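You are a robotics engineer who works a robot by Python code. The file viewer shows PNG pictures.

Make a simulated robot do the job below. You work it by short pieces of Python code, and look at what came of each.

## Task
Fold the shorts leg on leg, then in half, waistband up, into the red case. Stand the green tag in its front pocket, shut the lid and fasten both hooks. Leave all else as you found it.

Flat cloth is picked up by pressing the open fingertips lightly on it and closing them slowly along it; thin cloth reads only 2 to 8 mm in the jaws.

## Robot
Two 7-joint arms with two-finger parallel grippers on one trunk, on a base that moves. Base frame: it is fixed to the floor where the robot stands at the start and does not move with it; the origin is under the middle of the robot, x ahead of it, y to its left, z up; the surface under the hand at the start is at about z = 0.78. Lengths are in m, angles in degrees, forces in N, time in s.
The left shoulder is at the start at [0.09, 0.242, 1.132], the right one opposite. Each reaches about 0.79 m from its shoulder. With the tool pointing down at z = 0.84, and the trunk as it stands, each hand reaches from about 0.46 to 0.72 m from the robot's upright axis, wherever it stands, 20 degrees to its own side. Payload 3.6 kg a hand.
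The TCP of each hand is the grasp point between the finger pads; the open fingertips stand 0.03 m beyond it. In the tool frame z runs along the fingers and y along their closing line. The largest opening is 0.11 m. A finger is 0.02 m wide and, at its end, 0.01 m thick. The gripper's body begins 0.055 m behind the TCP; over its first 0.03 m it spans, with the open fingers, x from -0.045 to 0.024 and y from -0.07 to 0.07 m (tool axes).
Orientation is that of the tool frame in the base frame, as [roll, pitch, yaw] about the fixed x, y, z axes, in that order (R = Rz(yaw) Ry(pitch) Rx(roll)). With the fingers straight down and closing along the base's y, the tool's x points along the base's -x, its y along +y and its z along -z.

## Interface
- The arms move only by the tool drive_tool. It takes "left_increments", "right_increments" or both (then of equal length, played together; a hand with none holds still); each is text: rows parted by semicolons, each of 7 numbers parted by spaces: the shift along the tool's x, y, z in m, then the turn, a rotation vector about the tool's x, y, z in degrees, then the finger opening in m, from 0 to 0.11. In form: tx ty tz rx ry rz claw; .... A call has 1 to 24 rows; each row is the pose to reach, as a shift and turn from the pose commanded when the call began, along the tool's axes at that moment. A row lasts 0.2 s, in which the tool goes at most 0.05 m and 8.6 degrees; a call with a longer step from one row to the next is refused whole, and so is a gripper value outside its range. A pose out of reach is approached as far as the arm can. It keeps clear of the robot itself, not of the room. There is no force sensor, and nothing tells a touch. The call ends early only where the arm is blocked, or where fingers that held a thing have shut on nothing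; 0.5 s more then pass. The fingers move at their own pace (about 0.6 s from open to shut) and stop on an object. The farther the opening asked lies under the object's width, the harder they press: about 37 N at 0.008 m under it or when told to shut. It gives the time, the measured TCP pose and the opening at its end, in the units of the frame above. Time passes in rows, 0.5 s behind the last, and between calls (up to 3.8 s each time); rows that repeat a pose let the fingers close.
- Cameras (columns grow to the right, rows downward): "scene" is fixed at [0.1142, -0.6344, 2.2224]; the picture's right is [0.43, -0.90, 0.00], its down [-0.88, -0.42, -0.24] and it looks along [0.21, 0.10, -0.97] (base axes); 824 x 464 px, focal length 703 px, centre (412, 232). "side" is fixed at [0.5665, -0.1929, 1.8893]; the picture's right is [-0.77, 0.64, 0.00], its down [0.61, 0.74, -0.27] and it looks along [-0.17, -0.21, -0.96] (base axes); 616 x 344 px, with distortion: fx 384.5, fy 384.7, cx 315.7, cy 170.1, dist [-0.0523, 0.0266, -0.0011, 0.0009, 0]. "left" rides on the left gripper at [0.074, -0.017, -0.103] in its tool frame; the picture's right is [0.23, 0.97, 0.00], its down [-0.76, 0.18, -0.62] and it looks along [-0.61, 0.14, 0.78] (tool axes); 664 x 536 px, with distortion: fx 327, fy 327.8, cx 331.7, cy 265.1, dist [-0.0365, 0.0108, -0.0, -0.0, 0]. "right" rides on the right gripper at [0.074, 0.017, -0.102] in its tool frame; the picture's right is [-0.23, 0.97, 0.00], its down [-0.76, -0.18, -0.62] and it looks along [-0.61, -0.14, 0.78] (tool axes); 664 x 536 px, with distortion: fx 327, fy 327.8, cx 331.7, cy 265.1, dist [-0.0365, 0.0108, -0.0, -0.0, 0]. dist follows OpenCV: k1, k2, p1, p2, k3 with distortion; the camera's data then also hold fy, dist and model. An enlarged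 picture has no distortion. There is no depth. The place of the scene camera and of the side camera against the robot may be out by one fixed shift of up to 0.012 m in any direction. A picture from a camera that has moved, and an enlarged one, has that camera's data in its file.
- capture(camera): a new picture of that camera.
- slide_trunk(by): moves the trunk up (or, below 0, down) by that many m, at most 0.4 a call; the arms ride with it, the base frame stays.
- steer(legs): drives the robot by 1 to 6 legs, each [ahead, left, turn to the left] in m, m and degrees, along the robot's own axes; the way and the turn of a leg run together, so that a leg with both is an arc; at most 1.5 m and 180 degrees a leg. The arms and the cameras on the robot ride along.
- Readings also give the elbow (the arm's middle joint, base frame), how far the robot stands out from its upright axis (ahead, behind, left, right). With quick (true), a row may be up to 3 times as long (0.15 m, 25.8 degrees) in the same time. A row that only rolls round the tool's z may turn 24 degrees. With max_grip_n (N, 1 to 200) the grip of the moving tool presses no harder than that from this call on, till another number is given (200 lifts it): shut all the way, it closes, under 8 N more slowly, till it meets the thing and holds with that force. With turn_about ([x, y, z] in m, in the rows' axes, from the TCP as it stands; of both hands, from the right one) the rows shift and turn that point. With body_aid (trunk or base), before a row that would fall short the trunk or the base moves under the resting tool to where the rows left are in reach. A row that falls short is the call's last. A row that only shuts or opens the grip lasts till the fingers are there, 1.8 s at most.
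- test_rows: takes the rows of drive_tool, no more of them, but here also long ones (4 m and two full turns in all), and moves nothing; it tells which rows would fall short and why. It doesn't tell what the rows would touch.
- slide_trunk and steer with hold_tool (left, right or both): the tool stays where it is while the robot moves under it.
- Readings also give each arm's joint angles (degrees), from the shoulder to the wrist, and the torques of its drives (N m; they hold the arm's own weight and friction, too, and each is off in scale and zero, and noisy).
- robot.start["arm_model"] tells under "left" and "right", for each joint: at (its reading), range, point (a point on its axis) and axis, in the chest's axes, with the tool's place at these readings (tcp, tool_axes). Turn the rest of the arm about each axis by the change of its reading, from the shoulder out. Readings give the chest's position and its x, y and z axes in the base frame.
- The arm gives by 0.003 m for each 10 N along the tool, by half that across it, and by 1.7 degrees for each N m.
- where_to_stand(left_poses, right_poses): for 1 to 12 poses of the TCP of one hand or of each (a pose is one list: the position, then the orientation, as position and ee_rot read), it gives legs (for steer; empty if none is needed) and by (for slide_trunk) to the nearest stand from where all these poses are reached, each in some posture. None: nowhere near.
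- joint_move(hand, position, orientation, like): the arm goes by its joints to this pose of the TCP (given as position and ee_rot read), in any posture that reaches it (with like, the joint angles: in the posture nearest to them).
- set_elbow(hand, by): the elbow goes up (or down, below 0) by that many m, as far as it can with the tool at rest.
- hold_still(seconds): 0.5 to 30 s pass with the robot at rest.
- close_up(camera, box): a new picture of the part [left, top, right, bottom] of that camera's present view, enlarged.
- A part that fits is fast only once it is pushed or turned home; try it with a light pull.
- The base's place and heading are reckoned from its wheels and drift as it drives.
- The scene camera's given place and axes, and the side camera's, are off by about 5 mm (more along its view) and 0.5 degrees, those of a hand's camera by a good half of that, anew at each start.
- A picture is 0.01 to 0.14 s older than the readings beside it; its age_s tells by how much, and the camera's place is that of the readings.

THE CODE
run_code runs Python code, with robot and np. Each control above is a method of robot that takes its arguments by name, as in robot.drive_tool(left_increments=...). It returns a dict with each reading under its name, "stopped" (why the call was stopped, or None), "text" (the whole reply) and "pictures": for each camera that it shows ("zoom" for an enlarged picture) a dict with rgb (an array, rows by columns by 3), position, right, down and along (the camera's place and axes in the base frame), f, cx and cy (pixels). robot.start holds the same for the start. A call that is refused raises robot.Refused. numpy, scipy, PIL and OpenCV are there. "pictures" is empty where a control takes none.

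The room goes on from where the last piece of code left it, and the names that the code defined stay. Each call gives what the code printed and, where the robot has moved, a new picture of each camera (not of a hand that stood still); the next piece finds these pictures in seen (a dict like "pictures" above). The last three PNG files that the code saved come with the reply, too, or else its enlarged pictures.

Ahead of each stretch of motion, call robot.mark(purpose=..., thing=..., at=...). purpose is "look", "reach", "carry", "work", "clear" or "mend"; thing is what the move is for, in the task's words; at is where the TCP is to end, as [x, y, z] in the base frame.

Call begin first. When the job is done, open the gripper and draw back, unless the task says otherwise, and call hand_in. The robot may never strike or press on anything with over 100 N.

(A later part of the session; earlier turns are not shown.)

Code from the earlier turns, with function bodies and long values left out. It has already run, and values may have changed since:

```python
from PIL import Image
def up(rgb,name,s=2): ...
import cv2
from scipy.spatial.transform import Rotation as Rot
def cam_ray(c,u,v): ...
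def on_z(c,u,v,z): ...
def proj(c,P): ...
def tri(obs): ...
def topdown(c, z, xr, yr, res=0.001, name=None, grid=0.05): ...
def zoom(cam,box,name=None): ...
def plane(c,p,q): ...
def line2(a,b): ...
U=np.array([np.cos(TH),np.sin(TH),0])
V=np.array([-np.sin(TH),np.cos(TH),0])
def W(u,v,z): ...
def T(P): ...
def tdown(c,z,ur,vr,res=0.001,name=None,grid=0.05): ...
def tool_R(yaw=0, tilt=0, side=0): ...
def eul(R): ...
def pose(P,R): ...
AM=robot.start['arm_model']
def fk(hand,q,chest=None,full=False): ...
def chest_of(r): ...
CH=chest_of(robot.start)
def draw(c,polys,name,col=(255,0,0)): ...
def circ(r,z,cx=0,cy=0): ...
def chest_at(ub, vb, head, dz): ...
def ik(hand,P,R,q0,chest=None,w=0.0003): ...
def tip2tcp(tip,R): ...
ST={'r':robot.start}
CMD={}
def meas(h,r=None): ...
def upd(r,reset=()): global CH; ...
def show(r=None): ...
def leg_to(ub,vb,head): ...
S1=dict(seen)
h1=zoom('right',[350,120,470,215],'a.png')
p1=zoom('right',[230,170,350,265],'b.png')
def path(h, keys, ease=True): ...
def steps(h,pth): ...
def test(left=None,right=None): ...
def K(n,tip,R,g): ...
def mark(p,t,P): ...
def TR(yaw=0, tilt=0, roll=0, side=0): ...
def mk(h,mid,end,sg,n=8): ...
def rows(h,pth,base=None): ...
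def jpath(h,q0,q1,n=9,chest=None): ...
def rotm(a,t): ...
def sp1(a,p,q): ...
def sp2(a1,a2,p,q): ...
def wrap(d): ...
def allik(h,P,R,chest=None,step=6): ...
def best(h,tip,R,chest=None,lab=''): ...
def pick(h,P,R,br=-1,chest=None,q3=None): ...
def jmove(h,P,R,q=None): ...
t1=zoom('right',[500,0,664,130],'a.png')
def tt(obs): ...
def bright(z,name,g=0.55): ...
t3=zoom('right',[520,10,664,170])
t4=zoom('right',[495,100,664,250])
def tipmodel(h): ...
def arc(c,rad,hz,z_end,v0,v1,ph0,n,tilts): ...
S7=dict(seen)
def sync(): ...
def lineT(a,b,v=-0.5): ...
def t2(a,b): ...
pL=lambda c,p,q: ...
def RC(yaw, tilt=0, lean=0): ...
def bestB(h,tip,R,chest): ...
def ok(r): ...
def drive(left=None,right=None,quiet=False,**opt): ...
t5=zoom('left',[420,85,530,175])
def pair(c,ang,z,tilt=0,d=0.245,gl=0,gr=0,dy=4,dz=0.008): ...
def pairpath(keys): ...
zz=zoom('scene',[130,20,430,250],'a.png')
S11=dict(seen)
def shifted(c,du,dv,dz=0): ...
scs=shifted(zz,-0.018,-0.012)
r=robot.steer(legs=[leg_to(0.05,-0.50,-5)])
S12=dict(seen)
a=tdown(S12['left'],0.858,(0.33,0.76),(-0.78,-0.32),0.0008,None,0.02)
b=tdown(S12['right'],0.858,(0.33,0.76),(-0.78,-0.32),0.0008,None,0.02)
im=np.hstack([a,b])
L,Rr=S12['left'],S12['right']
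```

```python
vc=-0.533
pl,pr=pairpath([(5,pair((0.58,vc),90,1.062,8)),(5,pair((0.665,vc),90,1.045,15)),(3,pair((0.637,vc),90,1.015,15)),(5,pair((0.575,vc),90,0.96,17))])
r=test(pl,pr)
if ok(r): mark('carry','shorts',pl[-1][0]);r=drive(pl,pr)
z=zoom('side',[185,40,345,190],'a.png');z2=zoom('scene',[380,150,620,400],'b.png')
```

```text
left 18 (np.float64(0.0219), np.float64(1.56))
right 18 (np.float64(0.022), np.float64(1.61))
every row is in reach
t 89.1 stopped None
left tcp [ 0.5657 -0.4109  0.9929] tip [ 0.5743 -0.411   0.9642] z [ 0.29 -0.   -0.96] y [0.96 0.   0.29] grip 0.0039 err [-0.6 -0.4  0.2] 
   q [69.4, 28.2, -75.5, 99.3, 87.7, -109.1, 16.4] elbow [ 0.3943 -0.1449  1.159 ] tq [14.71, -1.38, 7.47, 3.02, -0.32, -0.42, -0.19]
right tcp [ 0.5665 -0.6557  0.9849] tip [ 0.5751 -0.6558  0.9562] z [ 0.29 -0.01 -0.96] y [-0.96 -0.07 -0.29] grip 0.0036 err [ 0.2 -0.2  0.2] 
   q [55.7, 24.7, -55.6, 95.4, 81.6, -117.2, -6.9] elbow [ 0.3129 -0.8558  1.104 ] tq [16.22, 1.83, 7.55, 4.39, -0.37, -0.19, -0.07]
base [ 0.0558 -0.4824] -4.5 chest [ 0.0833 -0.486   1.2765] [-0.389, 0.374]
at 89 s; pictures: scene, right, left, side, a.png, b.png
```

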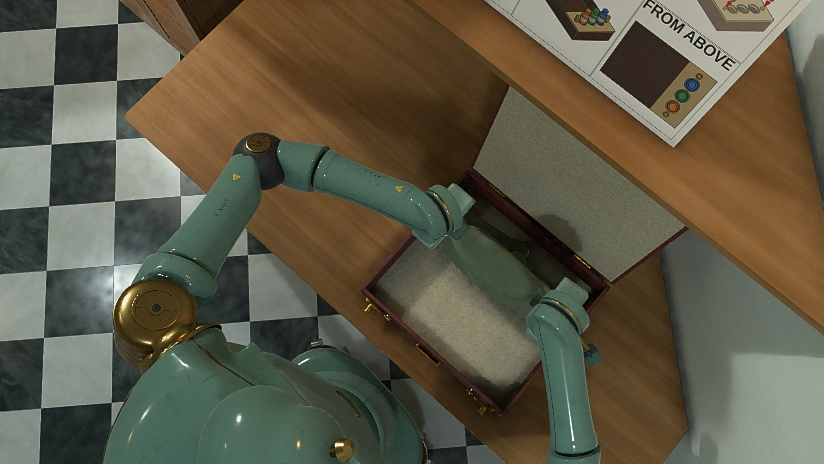

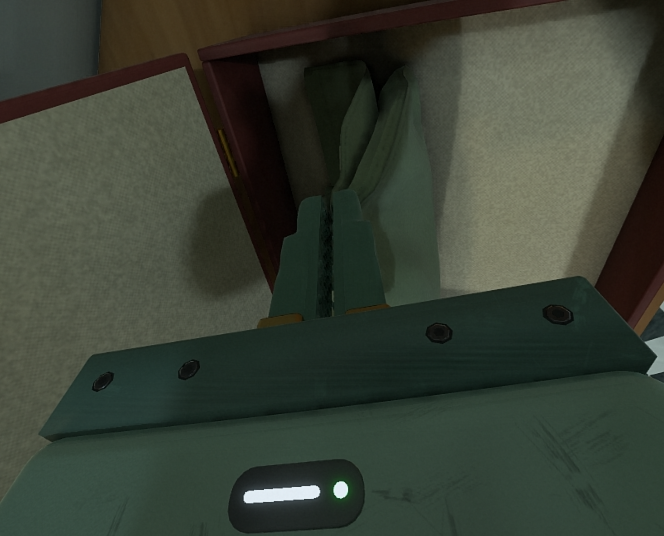

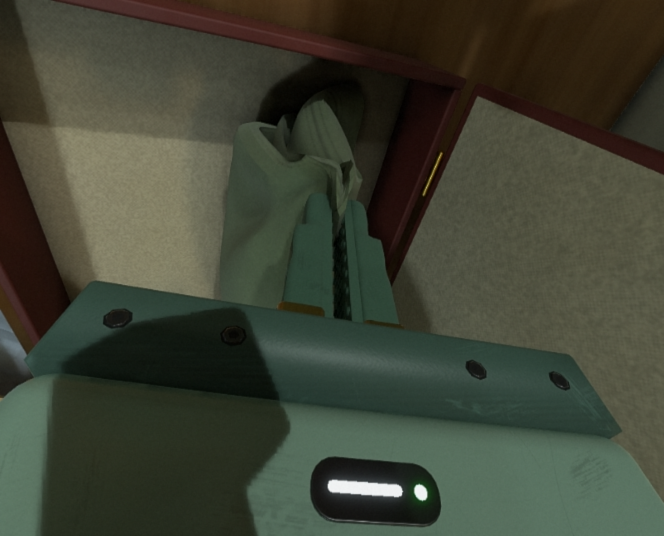

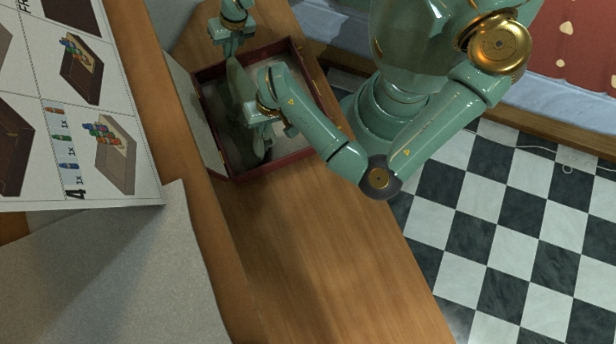

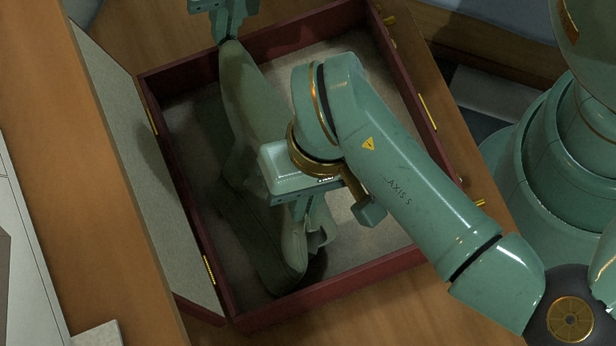

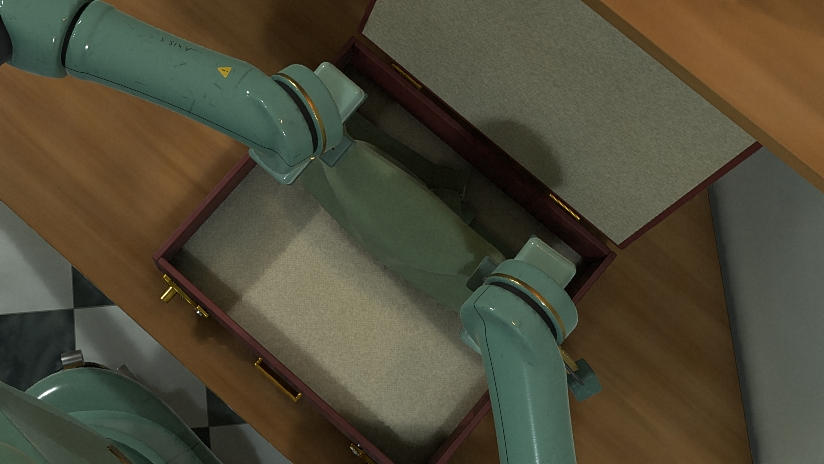

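```python
z=zoom('left',[200,40,420,240]);bright(z,'a.png',0.45)
z=zoom('right',[250,30,470,230]);bright(z,'b.png',0.45)
z=zoom('side',[200,70,310,180]);bright(z,'c.png',0.45)
print(T(on_z(seen['right'],305,68,0.80)),T(on_z(seen['left'],362,90,0.81)))
```

```text
[ 0.6372 -0.6954  0.8   ] [ 0.6406 -0.3845  0.81  ]
at 90 s; pictures: a.png, b.png, c.png
```

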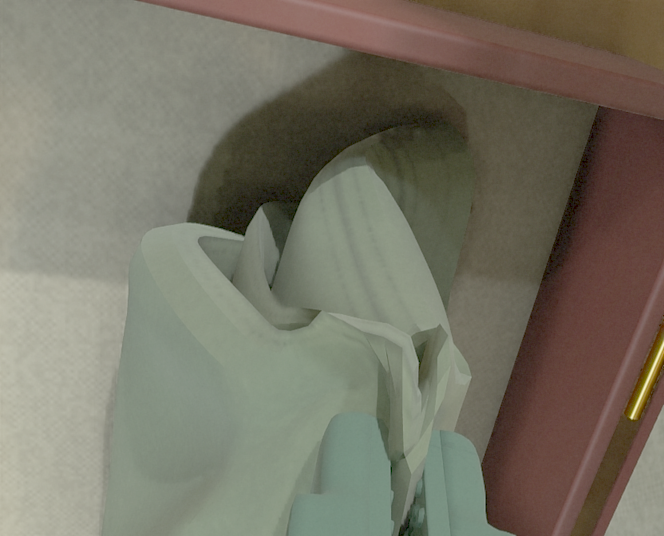

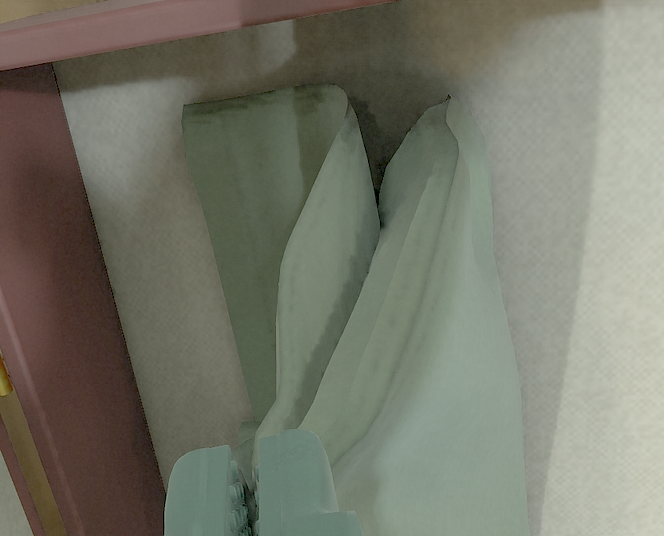

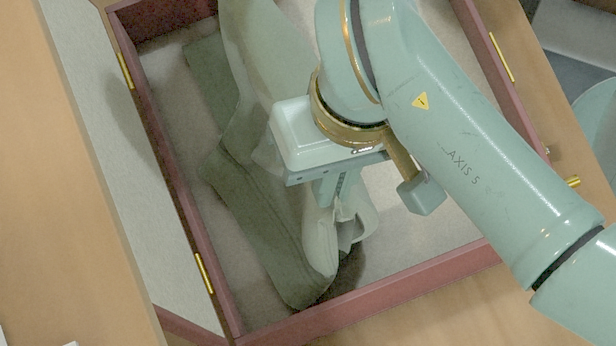

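```python
pl,pr=pairpath([(5,pair((0.50,vc),90,0.895,17)),(6,pair((0.428,vc),90,0.838,14))])
r=test(pl,pr)
if ok(r): mark('carry','shorts',pl[-1][0]);r=drive(pl,pr)
z=zoom('side',[185,40,345,190]);bright(z,'a.png',0.6);z2=zoom('scene',[380,150,620,400]);bright(z2,'b.png',0.6)
```

```text
left 11 (np.float64(0.0217), np.float64(0.5))
right 11 (np.float64(0.0217), np.float64(0.5))
every row is in reach
t 92.3 stopped None
left tcp [ 0.4202 -0.4108  0.8708] tip [ 0.4276 -0.4108  0.8417] z [ 0.25 -0.   -0.97] y [ 0.97 -0.    0.25] grip 0.0039 err [-0.5 -0.3 -0.3] 
   q [52.0, 31.6, -86.8, 115.0, 68.3, -105.5, 31.6] elbow [ 0.3397 -0.125   1.0861] tq [10.29, -0.49, 6.17, 5.19, 0.11, -0.28, -0.15]
right tcp [ 0.4202 -0.6553  0.8635] tip [ 0.4275 -0.6552  0.8344] z [ 0.24  0.   -0.97] y [-0.97 -0.07 -0.24] grip 0.0036 err [-0.5  0.2  0.4] 
   q [34.0, 35.1, -63.6, 114.2, 63.3, -106.4, 0.2] elbow [ 0.2147 -0.8977  1.0462] tq [10.16, 3.27, 6.36, 5.61, -0.25, -0.14, -0.04]
base [ 0.0558 -0.4824] -4.5 chest [ 0.0831 -0.4859  1.2764] [-0.389, 0.374]
at 92 s; pictures: scene, right, left, side, a.png, b.png
```

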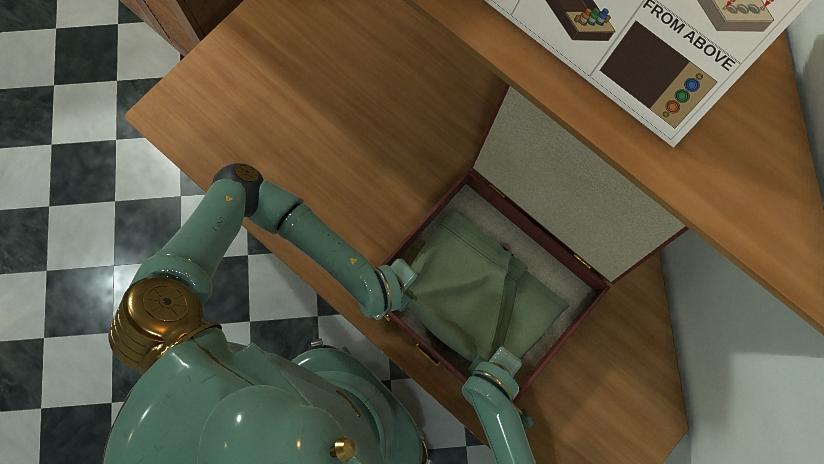

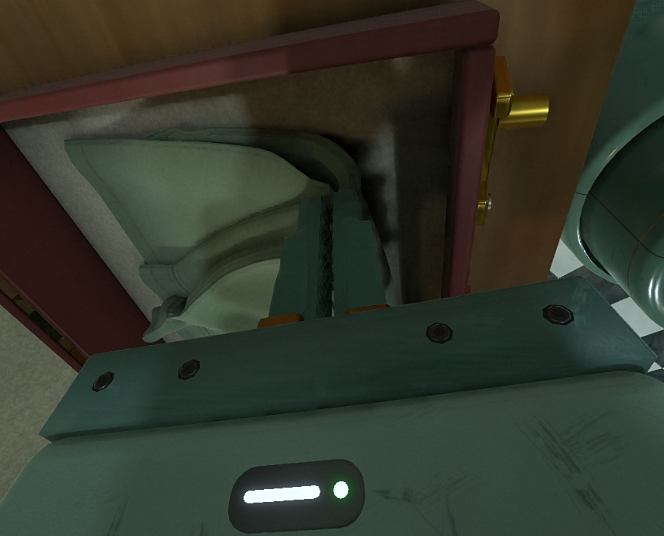

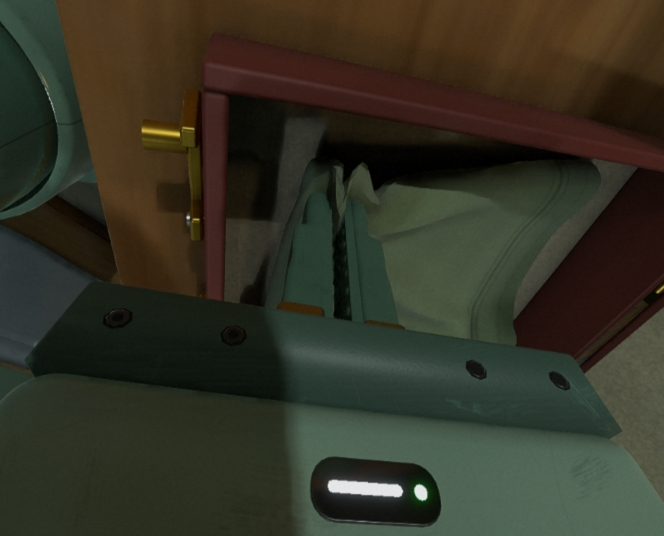

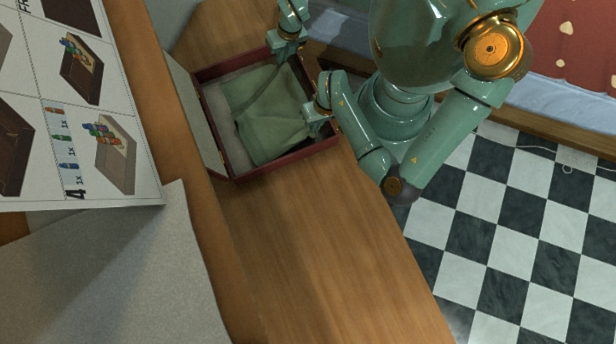

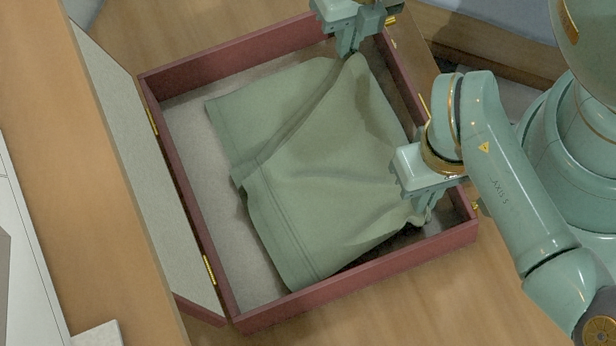

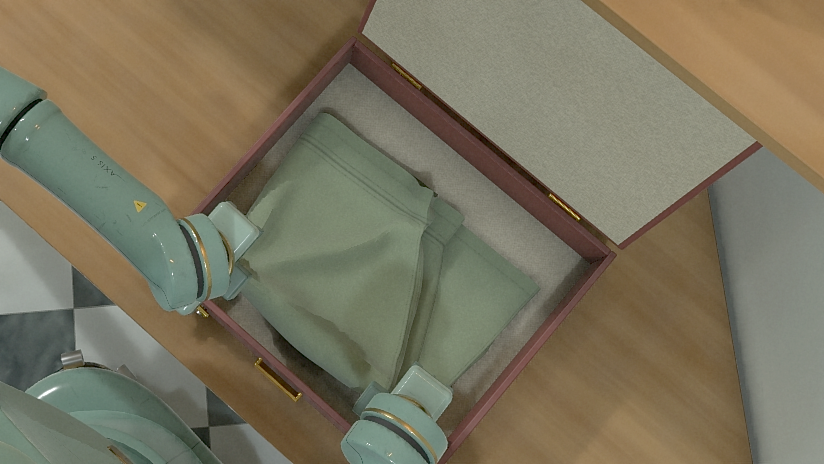

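```python
pl,pr=pairpath([(2,pair((0.428,vc),90,0.838,14,gl=0.024,gr=0.024)),(3,pair((0.426,vc),90,0.885,12,gl=0.03,gr=0.03)),(4,pair((0.42,vc),90,0.96,10,gl=0.04,gr=0.04,d=0.27))])
r=test(pl,pr)
if ok(r): mark('clear','shorts',pl[-1][0]);r=drive(pl,pr)
z=zoom('side',[185,40,345,190]);bright(z,'a.png',0.6);z2=zoom('scene',[380,150,620,400]);bright(z2,'b.png',0.6)
```

```text
left 9 (np.float64(0.0207), np.float64(0.67))
right 9 (np.float64(0.0207), np.float64(0.67))
every row is in reach
t 95.6 stopped None
left tcp [ 0.4145 -0.3979  0.994 ] tip [ 0.4198 -0.3979  0.9645] z [ 0.18 -0.   -0.98] y [ 0.98 -0.    0.18] grip 0.04 err [-0.3  0.1  0.5] 
   q [68.9, 35.5, -83.1, 128.5, 99.1, -119.6, 44.3] elbow [ 0.3786 -0.1089  1.161 ] tq [11.6, -0.68, 6.81, 3.33, 0.03, -0.02, -0.2]
right tcp [ 0.4147 -0.6682  0.9856] tip [ 0.42   -0.6682  0.9561] z [ 0.18 -0.   -0.98] y [-0.98 -0.07 -0.18] grip 0.0406 err [-0.1 -0.2  0.1] 
   q [49.9, 39.7, -61.4, 127.1, 97.8, -129.2, 20.2] elbow [ 0.2616 -0.9227  1.105 ] tq [11.07, 2.46, 7.03, 3.82, -0.15, 0.01, -0.03]
base [ 0.0558 -0.4824] -4.5 chest [ 0.0831 -0.4859  1.2763] [-0.389, 0.374]
at 96 s; pictures: scene, right, left, side, a.png, b.png
```

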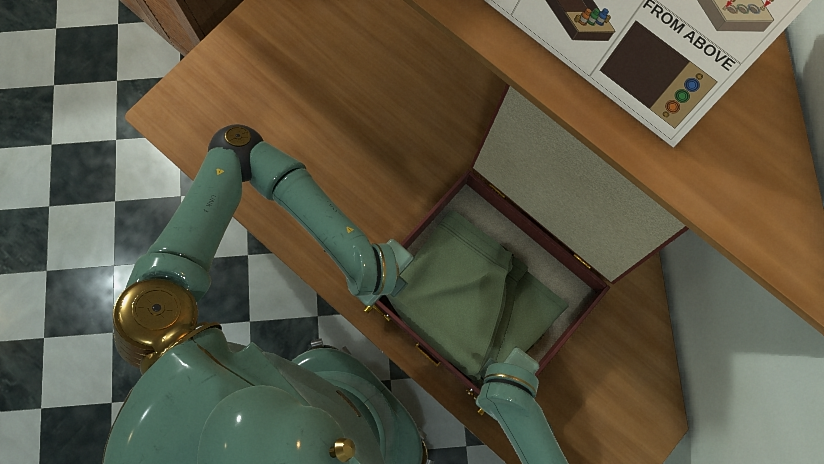

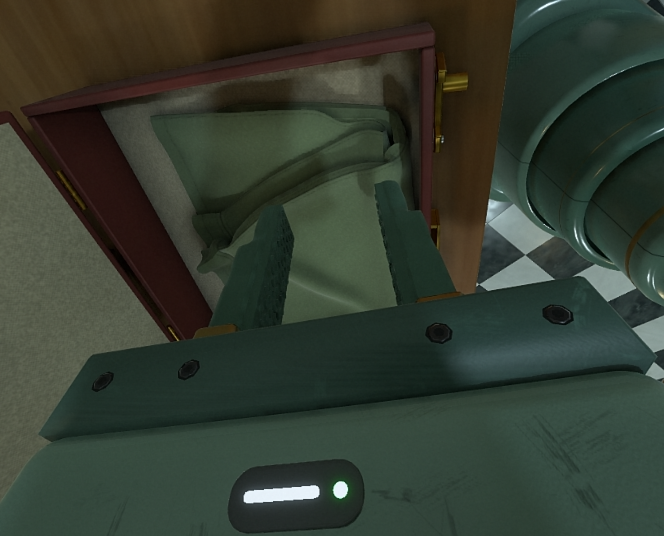

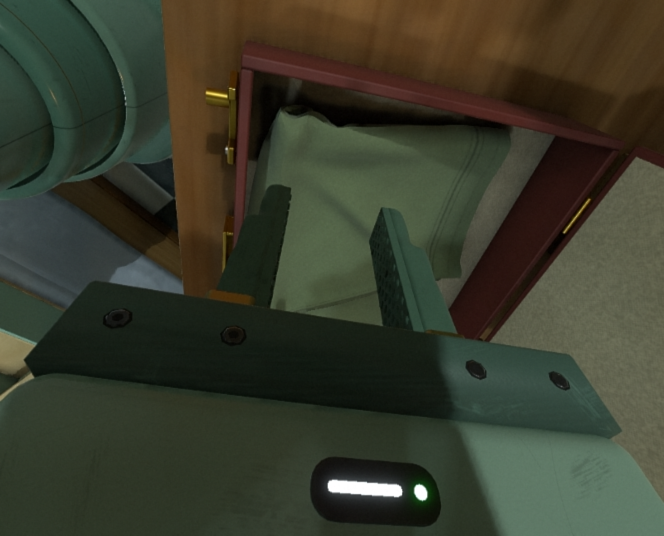

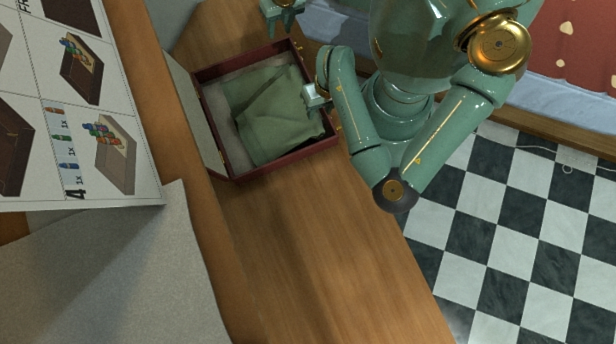

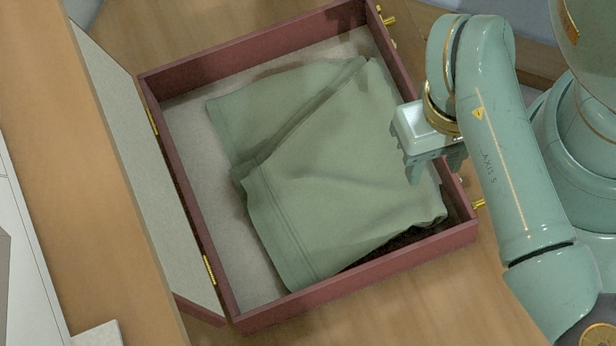

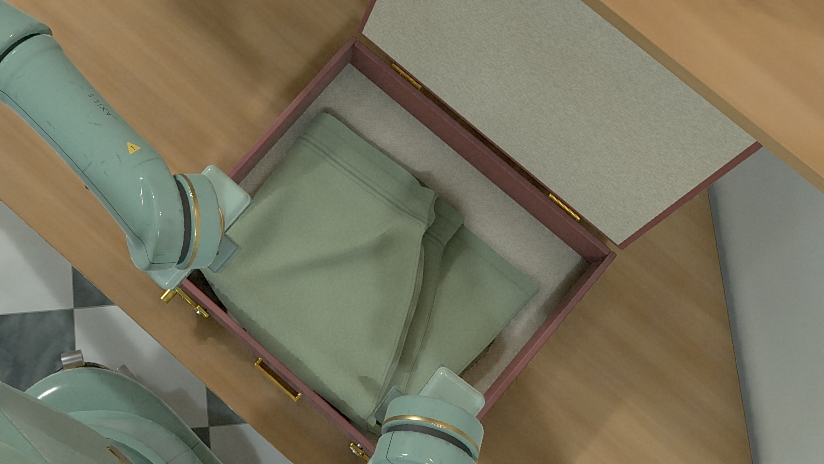

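```python
S13=dict(seen)
L,Rr=S13['left'],S13['right']
print('waist crumple',tt([(L,460,277),(Rr,197,268)]))
hl=zoom('left',[195,60,275,180]);bright(hl,'a.png',0.6)
hr=zoom('right',[400,45,490,165]);bright(hr,'b.png',0.6)
pk=zoom('scene',[400,330,460,380]);bright(pk,'c.png',0.6)
# tag from t4 (right cam) and t5 (left cam)
print('orange TL',tt([(t4,237,180),(t5,263,183)]),'orange TR',tt([(t4,446,131),(t5,372,181)]),'green TL',tt([(t4,536,103),(t5,415,178)]),'rack corner',tt([(t4,188,456),(t5,188,413)]))
print('orange TL (t3,t4)',tt([(t4,237,180),(t3,597,113)]),'rack corner',tt([(t4,188,456),(t3,342,478)]),tt([(t4,188,456),(t1,233,194)]))
```

```text
waist crumple (array([ 0.6274, -0.5349,  0.8354]), array([0.0055, 0.0055]))
orange TL (array([ 0.8465, -0.4033,  0.8398]), array([0.005, 0.005])) orange TR (array([ 0.8447, -0.4535,  0.8403]), array([0.0053, 0.0053])) green TL (array([ 0.8465, -0.4764,  0.8403]), array([0.0051, 0.0051])) rack corner (array([ 0.8095, -0.3851,  0.7787]), array([0.005, 0.005]))
orange TL (t3,t4) (array([ 0.8338, -0.397 ,  0.8433]), array([0.0003, 0.0003])) rack corner (array([ 0.8038, -0.3845,  0.7777]), array([0.0008, 0.0008])) (array([ 0.8039, -0.3846,  0.7772]), array([0.001, 0.001]))
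at 96 s; pictures: a.png, b.png, c.png
```

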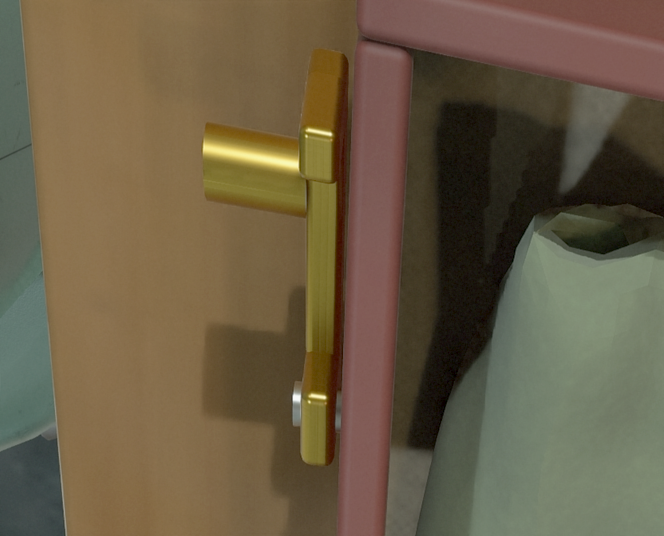

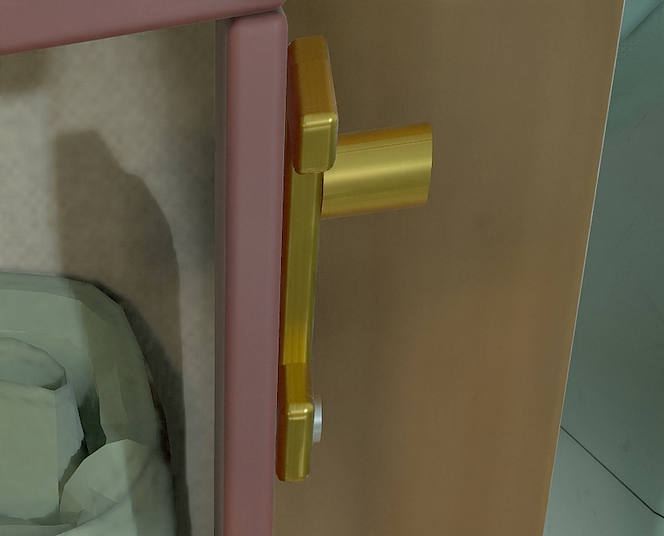

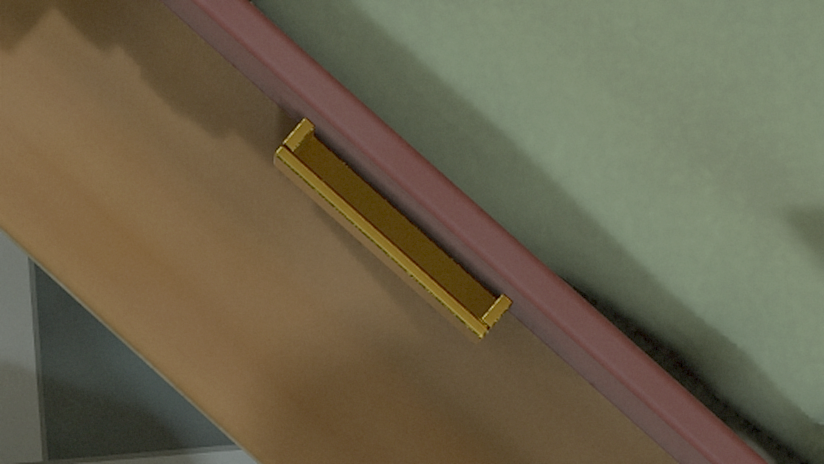

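```python
def on_u(c,px,py,u):
    o,d=cam_ray(c,px,py);o=T(o);d=T(d);return o+d*(u-o[0])/d[0]
# S1 right camera: find front wall plane from rim height
print('rim front outer edge',[T(on_z(h1,*p,0.859)) for p in[(545,305),(30,528)]],[T(on_z(p1,*p,0.859)) for p in[(660,292),(170,530)]])
uf=np.mean([T(on_z(h1,545,305,0.859))[0],T(on_z(p1,660,292,0.859))[0]]);print('uf',uf)
for n,p,du in[('pocket side top at wall L',(452,288),0),('side bottom at wall L',(463,212),0),('front top L',(437,254),-0.0125),('front bottom L',(441,177),-0.0125),('front top R',(201,374),-0.0125),('front bottom R',(219,299),-0.0125),('side top at wall R',(232,404),0)]:
    print(n,on_u(p1,*p,uf+du))
for n,p,du in[('pivot',(128,337),-0.010),('knob end centre',(287,162),-0.027),('nose tip outer',(428,256),-0.008),('nose tip inner',(381,273),-0.008),('bar end bottom',(430,186),-0.008),('bar top at nose',(383,226),-0.008),('corner top',(585,262),0),('corner bottom',(472,112),0)]:
    print(n,on_u(h1,*p,uf+du))
print('pocket from above',[T(on_z(pk,*p,0.825)) for p in[(305,118),(275,152),(481,337),(513,303),(313,128),(292,152),(481,321),(504,295)]])
print('hook L',[T(on_z(hl,*p,0.828)) for p in[(203,162),(305,175),(345,175),(296,403),(205,124),(205,200)]])
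print('hook R',[T(on_z(hr,*p,0.828)) for p in[(432,165),(322,180),(285,180),(318,418),(432,124),(432,205)]])
print('rim L',[T(on_z(hl,*p,0.859)) for p in[(357,45),(412,50),(341,530)]],'rim R',[T(on_z(hr,*p,0.859)) for p in[(286,15),(228,20),(274,530)]])
```

```text
rim front outer edge [array([ 0.3706, -0.3758,  0.859 ]), array([ 0.3637, -0.4673,  0.859 ])] [array([ 0.3676, -0.4763,  0.859 ]), array([ 0.3652, -0.5854,  0.859 ])]
uf 0.3690837844057273
pocket side top at wall L [ 0.3691 -0.5242  0.8138]
side bottom at wall L [ 0.3691 -0.5231  0.782 ]
front top L [ 0.3566 -0.519   0.8232]
front bottom L [ 0.3566 -0.5202  0.7892]
front top R [ 0.3566 -0.5788  0.8196]
front bottom R [ 0.3566 -0.58    0.7881]
side top at wall R [ 0.3691 -0.5814  0.8131]
pivot [ 0.3591 -0.441   0.8172]
knob end centre [ 0.3421 -0.4021  0.8224]
nose tip outer [ 0.3611 -0.3882  0.8424]
nose tip inner [ 0.3611 -0.3961  0.8397]
bar end bottom [ 0.3611 -0.3818  0.8177]
bar top at nose [ 0.3611 -0.392   0.8232]
corner top [ 0.3691 -0.3674  0.8549]
corner bottom [ 0.3691 -0.3666  0.7788]
pocket from above [array([ 0.3807, -0.5106,  0.825 ]), array([ 0.3711, -0.5106,  0.825 ]), array([ 0.3708, -0.5686,  0.825 ]), array([ 0.3806, -0.5691,  0.825 ]), array([ 0.3802, -0.5133,  0.825 ]), array([ 0.3735, -0.5133,  0.825 ]), array([ 0.3733, -0.5665,  0.825 ]), array([ 0.3806, -0.5666,  0.825 ])]
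hook L [array([ 0.3487, -0.3926,  0.828 ]), array([ 0.3643, -0.3916,  0.828 ]), array([ 0.3706, -0.3904,  0.828 ]), array([ 0.3639, -0.4298,  0.828 ]), array([ 0.3491, -0.387 ,  0.828 ]), array([ 0.3489, -0.3983,  0.828 ])]
hook R [array([ 0.3451, -0.69  ,  0.828 ]), array([ 0.3611, -0.69  ,  0.828 ]), array([ 0.3666, -0.6907,  0.828 ]), array([ 0.3599, -0.6535,  0.828 ]), array([ 0.3457, -0.6955,  0.828 ]), array([ 0.3446, -0.6844,  0.828 ])]
rim L [array([ 0.3724, -0.3658,  0.859 ]), array([ 0.3797, -0.3649,  0.859 ]), array([ 0.3736, -0.438 ,  0.859 ])] rim R [array([ 0.3693, -0.716 ,  0.859 ]), array([ 0.3764, -0.7166,  0.859 ]), array([ 0.3688, -0.6473,  0.859 ])]
at 96 s; pictures: none, as the robot has not moved
```

```python
def frames(hand,q,chest=None):
    m=AM[hand];R=np.eye(3);t=np.zeros(3);pts=[];axs=[];cp,ca=chest or CH
    for i in range(7):
        p=np.array(m['point'][i]);a=np.array(m['axis'][i]);a=a/np.linalg.norm(a)
        pts.append(cp+ca@(R@p+t));axs.append(ca@R@a)
        Ri=rotm(a,np.radians(q[i]-m['at'][i]));t=t+R@(p-Ri@p);R=R@Ri
    return np.array(pts),np.array(axs),cp+ca@(R@np.array(m['tcp'])+t),ca@R@np.array(m['tool_axes']).T
def spheres(hand,q,chest=None):
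    pts,axs,P,R=frames(hand,q,chest);Wc=pts[5];f=(Wc-pts[4]);f/=np.linalg.norm(f)
    a6=axs[5]*np.sign(-axs[5]@f)
    out=[(pts[3],0.06),(Wc,0.048),(Wc+0.04*a6,0.05),(Wc+0.065*a6,0.047)]
    for s in np.linspace(0,1,5): out.append((pts[4]*(1-s)+(Wc+0.075*a6-0.03*f)*s,0.045))
    for s in np.linspace(0,1,5): out.append((pts[1]*(1-s)+pts[3]*s,0.065))
    out+=[(P-0.14*R[:,2],0.042),(P-0.11*R[:,2],0.04),(P+R@np.array([0.078,-0.017 if hand=='left' else 0.017,-0.108]),0.028)]
    for y in(-0.048,-0.016,0.016,0.048):
        for z in(-0.07,-0.09): out.append((P+R@np.array([0,y,z]),0.026))
    out.append((P+R@np.array([-0.025,0,-0.075]),0.026))
    return out
def overlay(c,sph,name):
    im=c['rgb'].copy()
    for p,r in sph:
        uv=proj(c,p)[0];d=(p-c['position'])@c['along'];cv2.circle(im,tuple(int(a) for a in uv),int(c['f']*r/d),(255,0,0),1)
    Image.fromarray(im).resize((int(im.shape[1]*1.6),int(im.shape[0]*1.6)),Image.LANCZOS).save(name)
sph=spheres('left',ST['r']['left_joint angles'])+spheres('right',ST['r']['right_joint angles'])
overlay(shifted(zoom('scene',[100,100,600,464]),-0.008,-0.004),sph,'a.png');overlay(shifted(zoom('side',[230,0,550,230]),-0.008,-0.004),sph,'b.png')
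```

```text
at 96 s; pictures: a.png, b.png
```

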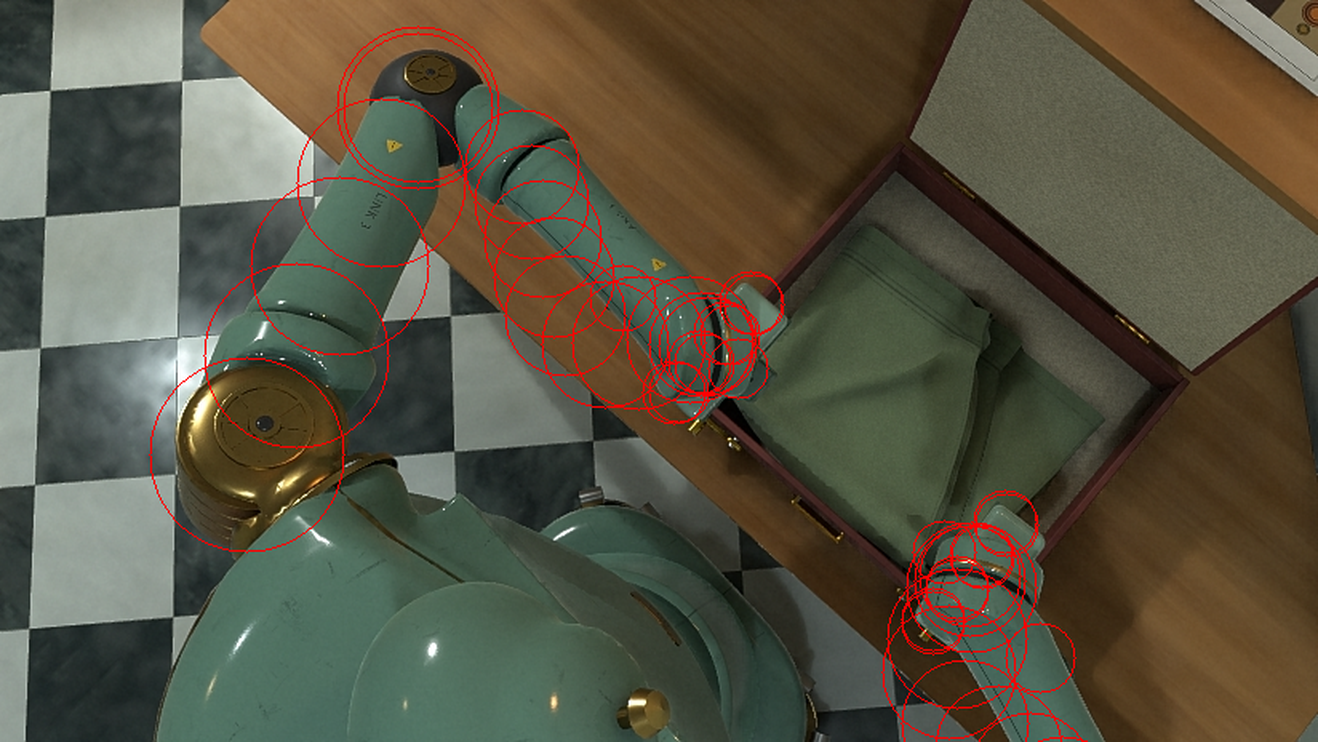

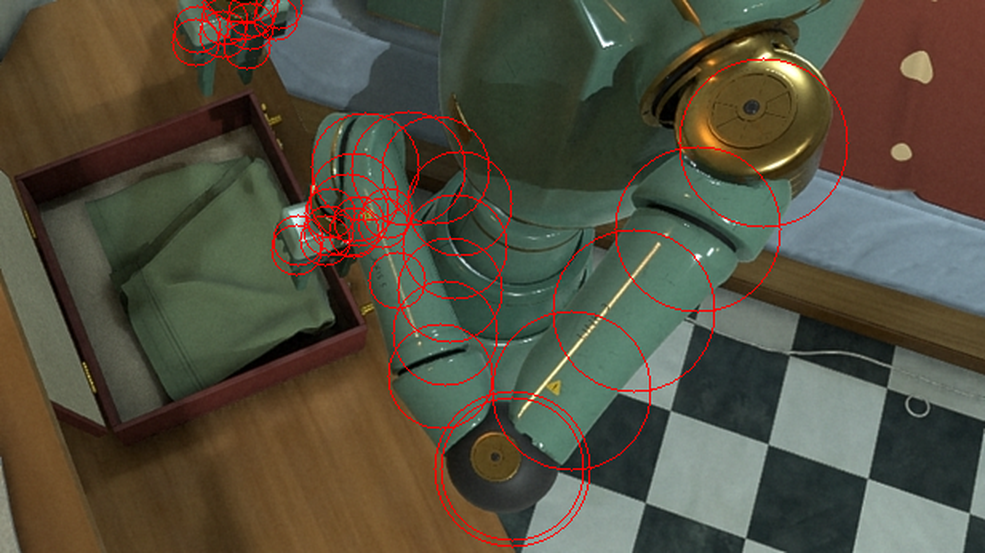

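```python
def spheres(hand,q,chest=None):
    pts,axs,P,R=frames(hand,q,chest);Wc=pts[5]
    out=[(pts[3],0.052),(Wc,0.058)]
    for s in np.linspace(0,1,8): out.append((pts[4]*(1-s)+Wc*s,0.043))
    for s in np.linspace(0,1,5): out.append((pts[1]*(1-s)+pts[3]*s,0.06))
    out+=[(P-0.14*R[:,2],0.042),(P-0.11*R[:,2],0.04),(P+R@np.array([0.078,-0.017 if hand=='left' else 0.017,-0.108]),0.028)]
    for y in(-0.048,-0.016,0.016,0.048):
        for z in(-0.072,-0.09): out.append((P+R@np.array([0,y,z]),0.026))
    out.append((P+R@np.array([-0.022,0,-0.075]),0.026))
    return out
def boxd(p,lo,hi): return np.linalg.norm(np.maximum(0,np.maximum(np.array(lo)-p,p-np.array(hi))))
def clear(hand,q,chest=None,lid=100,arm_only=False):
    res={}
    sp=spheres(hand,q,chest)
    if arm_only: sp=sp[:15]
    for p,r in sp:
        p=T(p);a=np.radians(lid);e=np.array([-np.cos(a),np.sin(a)]);n=np.array([np.sin(a),np.cos(a)]);w=np.array([p[0]-0.701,p[2]-0.861])
        d={'lid':boxd(np.array([w@e,p[1],w@n]),(0,-0.726,0),(0.345,-0.362,0.02)),'case':boxd(p,(0.37,-0.726,0.7),(0.70,-0.362,0.86)),'shelf':boxd(p,(0.67,-2,1.345),(2,1,1.5)),'table':boxd(p,(0.31,-1.05,0.74),(1.0,0.3,0.779)),'wall':1.0-p[0],'orange':boxd(p,(0.83,-0.455,0.78),(0.85,-0.395,0.843))}
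        for k,v in d.items(): res[k]=min(res.get(k,9),v-r)
    return {k:round(float(v),3) for k,v in res.items() if v<0.06}
def RLean(lean,roll=0):
    # fingers pointing down and to -v, closing along u, camera on top; roll: about v, top toward the robot
    return Rot.from_rotvec(V*np.radians(-roll)).as_matrix()@Rot.from_rotvec(U*np.radians(-lean)).as_matrix()@tool_R(270,0)
print(T(RLean(45)[:,2]),T(RLean(45)[:,0]),T(RLean(90,90)[:,0]))
def opts(h,tip,R,c,**kw):
    s=[x for x in allik(h,tip2tcp(W(*tip),R),R,c) if x[0][2]<20 and x[0][1]<110 and x[0][5]<0]
    for q3 in(-45,-70,-95):
        if s:
            x=min(s,key=lambda x:abs(x[0][2]-q3));print('     m%d'%x[1],x[0].round().astype(int),T(x[2]).round(2),clear(h,x[0],c,**kw))
    if not s: print('     none')
def lidtip(ang,r=0.27,v=-0.385):
    a=np.radians(ang);return (0.701-r*np.cos(a)+0.01*np.sin(a),v,0.861+r*np.sin(a)+0.01*np.cos(a))
for D,dz in[((0.11,-0.20,-60),0.14),((0.10,-0.18,-60),0.04)]:
    c=chest_at(*D,dz);print(D,dz)
    print('  tag');opts('left',(0.838,-0.50,0.838),RLean(45),c)
    print('  pocket');opts('left',(0.367,-0.545,0.868),RLean(45),c)
    print('  lid100');opts('left',lidtip(100),RLean(90,-10),c)
    print('  lid3');opts('left',lidtip(3),RLean(90,87),c,lid=3)
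```

```text
[-0.     -0.7071 -0.7071] [ 0.      0.7071 -0.7071] [1. 0. 0.]
(0.11, -0.2, -60) 0.14
  tag
     m36 [ 49  49 -45  43 127 -51 -60] [ 0.63 -0.18  1.11] {'lid': 0.031, 'orange': 0.033}
     m16 [ 58  53 -69  43 147 -44 -68] [ 0.65 -0.18  1.13] {'lid': 0.031, 'orange': 0.033}
     m0 [ 65  53 -87  43 164 -40 -75] [ 0.65 -0.19  1.15] {'lid': 0.031, 'orange': 0.033}
  pocket
     m46 [ 11  24 -45 123  20 -74  45] [ 0.47 -0.12  0.98] {'case': 0.026}
     m58 [ 32  35 -69 123  19 -75  71] [ 0.55 -0.17  1.02] {'case': 0.026}
     m54 [ 53  38 -93 123  19 -75  92] [ 0.6  -0.22  1.07] {'case': 0.026}
  lid100
     m39 [  13  107  -51  103  -98  -67 -129] [ 0.64 -0.02  1.34] {'lid': 0.053, 'shelf': -0.027}
     m43 [  39  103  -69  103 -110  -58 -126] [0.63 0.01 1.32] {'lid': 0.053, 'shelf': -0.009}
     m42 [  69  102  -93  103 -122  -52 -122] [0.62 0.03 1.29] {'lid': 0.053, 'shelf': 0.015}
  lid3
     m49 [ -17   52  -45  110 -115  -51   75] [0.53 0.03 1.08] {'lid': 0.053, 'case': 0.053, 'table': 0.032}
     m66 [  1  58 -69 110 -97 -65  70] [ 0.57 -0.01  1.09] {'lid': 0.053, 'case': 0.053, 'table': 0.032}
     m54 [ 20  60 -93 110 -84 -77  70] [ 0.6  -0.05  1.09] {'lid': 0.053, 'case': 0.053, 'table': 0.032}
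(0.1, -0.18, -60) 0.04
  tag
     m45 [ 55  57 -45  57 119 -56 -39] [ 0.64 -0.14  1.05] {'lid': 0.031, 'orange': 0.033}
     m30 [ 67  61 -69  57 133 -48 -46] [ 0.65 -0.14  1.08] {'lid': 0.031, 'orange': 0.033}
     m15 [ 80  62 -93  57 149 -41 -55] [ 0.66 -0.15  1.11] {'lid': 0.031, 'orange': 0.033}
  pocket
     m46 [ 25  23 -45 133  40 -99  57] [ 0.49 -0.16  0.89] {'case': 0.026, 'table': 0.051}
     m59 [ 48  36 -69 133  41 -93  79] [ 0.58 -0.2   0.96] {'case': 0.026}
     m54 [ 71  39 -93 133  40 -86  96] [ 0.62 -0.24  1.04] {'case': 0.026}
  lid100
     m38 [  51  109  -63  106 -125  -45 -110] [0.6  0.05 1.24] {'lid': 0.053}
     m32 [  60  108  -69  106 -131  -42 -106] [0.6  0.05 1.23] {'lid': 0.053}
     m10 [  94  106  -93  106 -154  -36  -91] [0.59 0.07 1.18] {'lid': 0.053}
  lid3
     m50 [-16  66 -45 132 -91 -50  55] [0.57 0.04 1.03] {'lid': 0.053, 'case': 0.053, 'table': 0.032}
     m70 [  5  71 -69 132 -83 -61  56] [0.6  0.01 1.04] {'lid': 0.053, 'case': 0.053, 'table': 0.032}
     m54 [ 26  72 -93 132 -77 -70  57] [ 0.62 -0.02  1.05] {'lid': 0.053, 'case': 0.053, 'table': 0.032}
at 96 s; pictures: none, as the robot has not moved
```

```python
for D,dz in[((0.11,-0.15,-60),0.14),((0.11,-0.16,-55),0.08)]:
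    c=chest_at(*D,dz);print(D,dz)
    print('  tag');opts('left',(0.838,-0.50,0.838),RLean(45),c,arm_only=True)
    print('  pocket');opts('left',(0.367,-0.545,0.868),RLean(45),c)
    for ang in(100,60,30,3):
        print('  lid',ang);opts('left',lidtip(ang,0.24),RLean(90,90-ang),c,lid=ang)
```

```text
(0.11, -0.15, -60) 0.14
  tag
     m39 [ 59  38 -45  25 125 -55 -64] [ 0.62 -0.2   1.11] {'lid': 0.027}
     m17 [ 64  41 -69  25 147 -50 -69] [ 0.63 -0.2   1.13] {'lid': 0.028}
     m5 [ 67  41 -81  25 158 -48 -72] [ 0.63 -0.2   1.13] {'lid': 0.028}
  pocket
     m40 [ 18  17 -45 114  23 -75  43] [ 0.46 -0.12  0.97] {'case': 0.026}
     m52 [ 38  29 -69 114  24 -73  68] [ 0.54 -0.16  1.02] {'case': 0.026}
     m54 [ 59  32 -93 114  24 -72  90] [ 0.59 -0.21  1.08] {'case': 0.026}
  lid 100
     m39 [  17   95  -45  100 -110  -51 -133] [0.65 0.03 1.28] {'lid': 0.053, 'shelf': 0.01}
     m40 [  43   93  -69  100 -114  -49 -132] [0.64 0.04 1.27] {'lid': 0.053, 'shelf': 0.019}
     m41 [  69   93  -93  100 -117  -47 -130] [0.64 0.04 1.26] {'lid': 0.053, 'shelf': 0.025}
  lid 60
     m30 [  3  96 -45 130 -80 -55 141] [0.65 0.03 1.28] {'lid': 0.053, 'shelf': 0.009}
     m31 [ 29  94 -69 130 -82 -51 141] [0.64 0.04 1.27] {'lid': 0.053, 'shelf': 0.018}
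     m31 [ 54  94 -93 130 -84 -49 140] [0.64 0.05 1.27] {'lid': 0.053, 'shelf': 0.025}
  lid 30
     m60 [ -6  71 -45 128 -88 -47  90] [0.61 0.05 1.15] {'lid': 0.053}
     m72 [ 15  75 -69 128 -81 -56  91] [0.63 0.02 1.17] {'lid': 0.053}
     m54 [ 36  76 -93 128 -76 -63  92] [0.64 0.   1.18] {'lid': 0.053}
  lid 3
     m50 [  -8   50  -45  107 -113  -45   75] [0.53 0.05 1.06] {'lid': 0.053, 'case': 0.053, 'table': 0.031}
     m69 [  9  57 -69 107 -94 -58  71] [0.58 0.01 1.08] {'lid': 0.053, 'case': 0.053, 'table': 0.031}
     m54 [ 28  59 -93 107 -81 -71  71] [ 0.61 -0.03  1.09] {'lid': 0.053, 'case': 0.053, 'table': 0.031}
(0.11, -0.16, -55) 0.08
  tag
     m50 [ 61  41 -45  42 113 -57 -46] [ 0.63 -0.16  1.07] {'lid': 0.036}
     m32 [ 69  44 -69  42 132 -49 -51] [ 0.64 -0.15  1.09] {'lid': 0.036}
     m11 [ 78  45 -93  42 153 -43 -60] [ 0.65 -0.16  1.12] {'lid': 0.036}
  pocket
     m34 [ 22  12 -45 120  31 -89  42] [ 0.44 -0.13  0.91] {'case': 0.026}
     m48 [ 44  26 -69 120  35 -85  68] [ 0.55 -0.17  0.97] {'case': 0.026}
     m51 [ 67  29 -93 120  36 -79  89] [ 0.6  -0.22  1.05] {'case': 0.026}
  lid 100
     m36 [  32   93  -45  104 -128  -37 -121] [0.63 0.07 1.22] {'lid': 0.053}
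     m32 [  57   92  -69  104 -131  -36 -119] [0.63 0.07 1.21] {'lid': 0.053}
     m30 [  82   92  -93  104 -133  -36 -118] [0.63 0.07 1.21] {'lid': 0.053}
  lid 60
     m33 [ 16  99 -45 137 -78 -42 139] [0.63 0.07 1.24] {'lid': 0.053, 'shelf': 0.053}
     m34 [ 43  96 -69 137 -80 -37 137] [0.62 0.08 1.22] {'lid': 0.053}
     m35 [ 68  96 -93 137 -82 -33 136] [0.61 0.09 1.21] {'lid': 0.053}
  lid 30
     m67 [  1  76 -45 138 -77 -40  80] [0.61 0.07 1.12] {'lid': 0.053}
     m67 [ 23  79 -69 138 -74 -47  82] [0.62 0.05 1.13] {'lid': 0.053}
     m54 [ 46  80 -93 138 -71 -53  84] [0.63 0.04 1.14] {'lid': 0.053}
  lid 3
     m59 [  -6   56  -45  120 -105  -36   63] [0.54 0.08 1.02] {'lid': 0.053, 'case': 0.053, 'table': 0.031}
     m74 [ 13  62 -69 120 -90 -50  60] [0.58 0.04 1.04] {'lid': 0.053, 'case': 0.053, 'table': 0.031}
     m54 [ 33  64 -93 120 -80 -61  62] [0.61 0.01 1.06] {'lid': 0.053, 'case': 0.053, 'table': 0.031}
at 96 s; pictures: none, as the robot has not moved
```

```python
im=tdown(S1['right'],0.0,(-0.2,0.7),(-0.8,0.4),0.0015,None,0.1)
for a in np.linspace(0,2*np.pi,90):
    cv2.circle(im,(int((0.4-(-0.16+0.28*np.sin(a)))/0.0015),int((0.7-(0.11+0.28*np.cos(a)))/0.0015)),1,(255,0,0),-1)
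Image.fromarray((255*(im/255.)**0.6).astype(np.uint8)).save('a.png')
bright(S7['left'],'b.png',0.6)
print(T(on_z(S7['left'],598,376,0.0)),T(on_z(S7['left'],598,376,0.4)),T(S7['left']['position']))
```

```text
[ 0.5934 -1.0194 -0.    ] [ 0.4433 -0.5091  0.4   ] [0.2285 0.221  0.9722]
at 96 s; pictures: a.png, b.png
```

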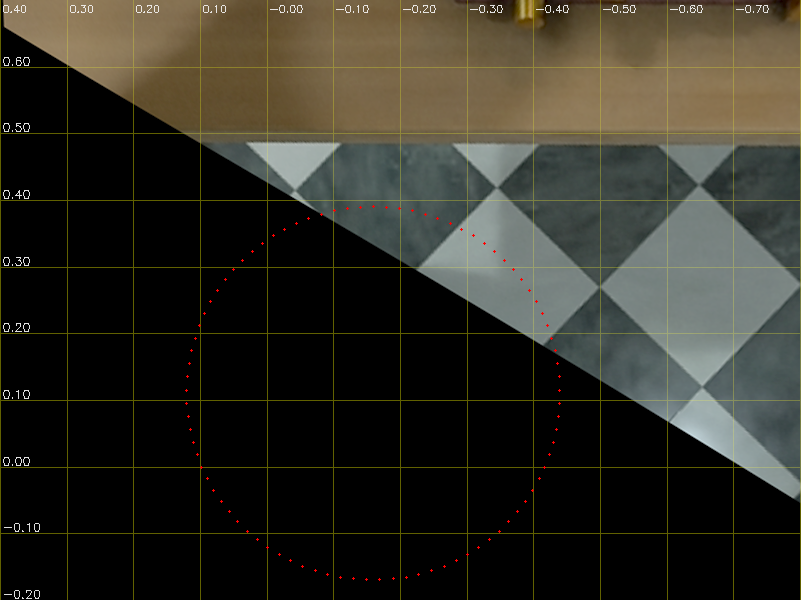

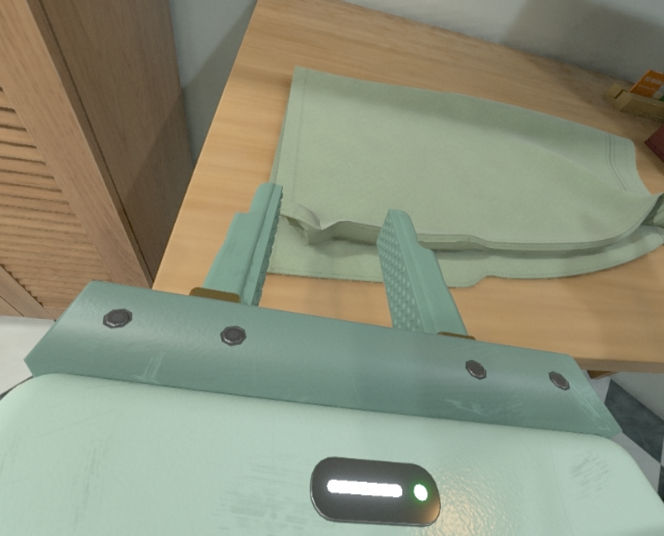

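```python
mark('reach','green tag',tip2tcp(W(0.838,-0.50,0.838),RLean(45)))
leg=leg_to(0.105,-0.16,-57);print(leg)
r=robot.steer(legs=[leg]);upd(r);sync()
if not r['stopped']:
    r=robot.slide_trunk(by=-0.06);upd(r);sync()
show()
RT=RLean(45)
Pn,Rn,_=CMD['left']
pl=path('left',[K(6,(0.53,-0.29,0.94),RC(235,5,-12),0.04),K(7,(0.74,-0.25,0.95),RC(257,0,-33),0.036),K(6,(0.838,-0.33,0.94),RT,0.032),K(5,(0.838,-0.44,0.90),RT,0.03)])
r=test(pl)
def simulate(h,pth,q=None,every=2,**kw):
    q=np.array(q if q is not None else ST['r'][h+'_joint angles'])
    for i,(P,R,g) in enumerate(pth):
        q,e,a=ik(h,P,R,q)
        if i%every==every-1: print(i+1,T(P+0.03*R[:,2]).round(3),q.round().astype(int),round(e,4),clear(h,q,**kw))
    return q
q=simulate('left',pl)
```

```text
[-0.12697871341739794, 0.3130488897644301, -52.5]
t 99.7 stopped None
left tcp [ 0.3914 -0.3906  0.9342] tip [ 0.3948 -0.3948  0.9047] z [ 0.11 -0.14 -0.98] y [ 0.61 -0.77  0.18] grip 0.04 err [0. 0. 0.] 
   q [88.1, 34.9, -101.5, 131.4, 95.2, -102.4, 45.6] elbow [ 0.6143 -0.2151  1.167 ] tq [11.45, -0.67, 6.47, 2.76, -0.08, -0.19, -0.24]
right tcp [ 0.1795 -0.5594  0.9261] tip [ 0.1829 -0.5637  0.8966] z [ 0.11 -0.14 -0.98] y [-0.67  0.72 -0.18] grip 0.0406 err [0. 0. 0.] 
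   q [71.6, 45.1, -84.4, 130.5, 93.5, -109.8, 21.1] elbow [-0.107  -0.6455  1.1141] tq [11.24, 2.23, 7.83, 2.75, -0.22, 0.03, -0.06]
base [ 0.0968 -0.165 ] -56.0 chest [ 0.1242 -0.1994  1.2167] [-0.33, 0.433]
left 24 (np.float64(0.0349), np.float64(4.58))
every row is in reach
2 [ 0.435 -0.352  0.92 ] [  89   49 -101  140   94 -101   44] 0.0 {}
4 [ 0.48  -0.316  0.933] [ 88  65 -98 144  93 -96  36] 0.0001 {}
6 [ 0.53 -0.29  0.94] [ 87  78 -95 143  93 -90  24] 0.0 {}
8 [ 0.589 -0.272  0.943] [ 87  91 -95 136  94 -74   5] 0.0 {}
10 [ 0.655 -0.258  0.946] [ 88  97 -96 124 102 -63 -14] 0.0 {}
12 [ 0.716 -0.25   0.949] [ 90  98 -97 110 115 -57 -30] 0.0 {}
14 [ 0.762 -0.254  0.95 ] [ 90  95 -99  98 127 -54 -40] 0.0 {}
16 [ 0.805 -0.278  0.948] [  89   88 -100   84  139  -53  -48] 0.0 {}
18 [ 0.834 -0.313  0.943] [ 87  80 -99  73 148 -52 -53] 0.0 {}
20 [ 0.838 -0.348  0.935] [ 85  74 -99  68 151 -49 -54] 0.0 {}
22 [ 0.838 -0.39   0.92 ] [ 84  67 -99  62 151 -47 -54] 0.0 {'lid': 0.037}
24 [ 0.838 -0.44   0.9  ] [ 81  57 -98  52 153 -47 -55] 0.0 {'lid': 0.021}
at 100 s; pictures: scene, right, left, side
```

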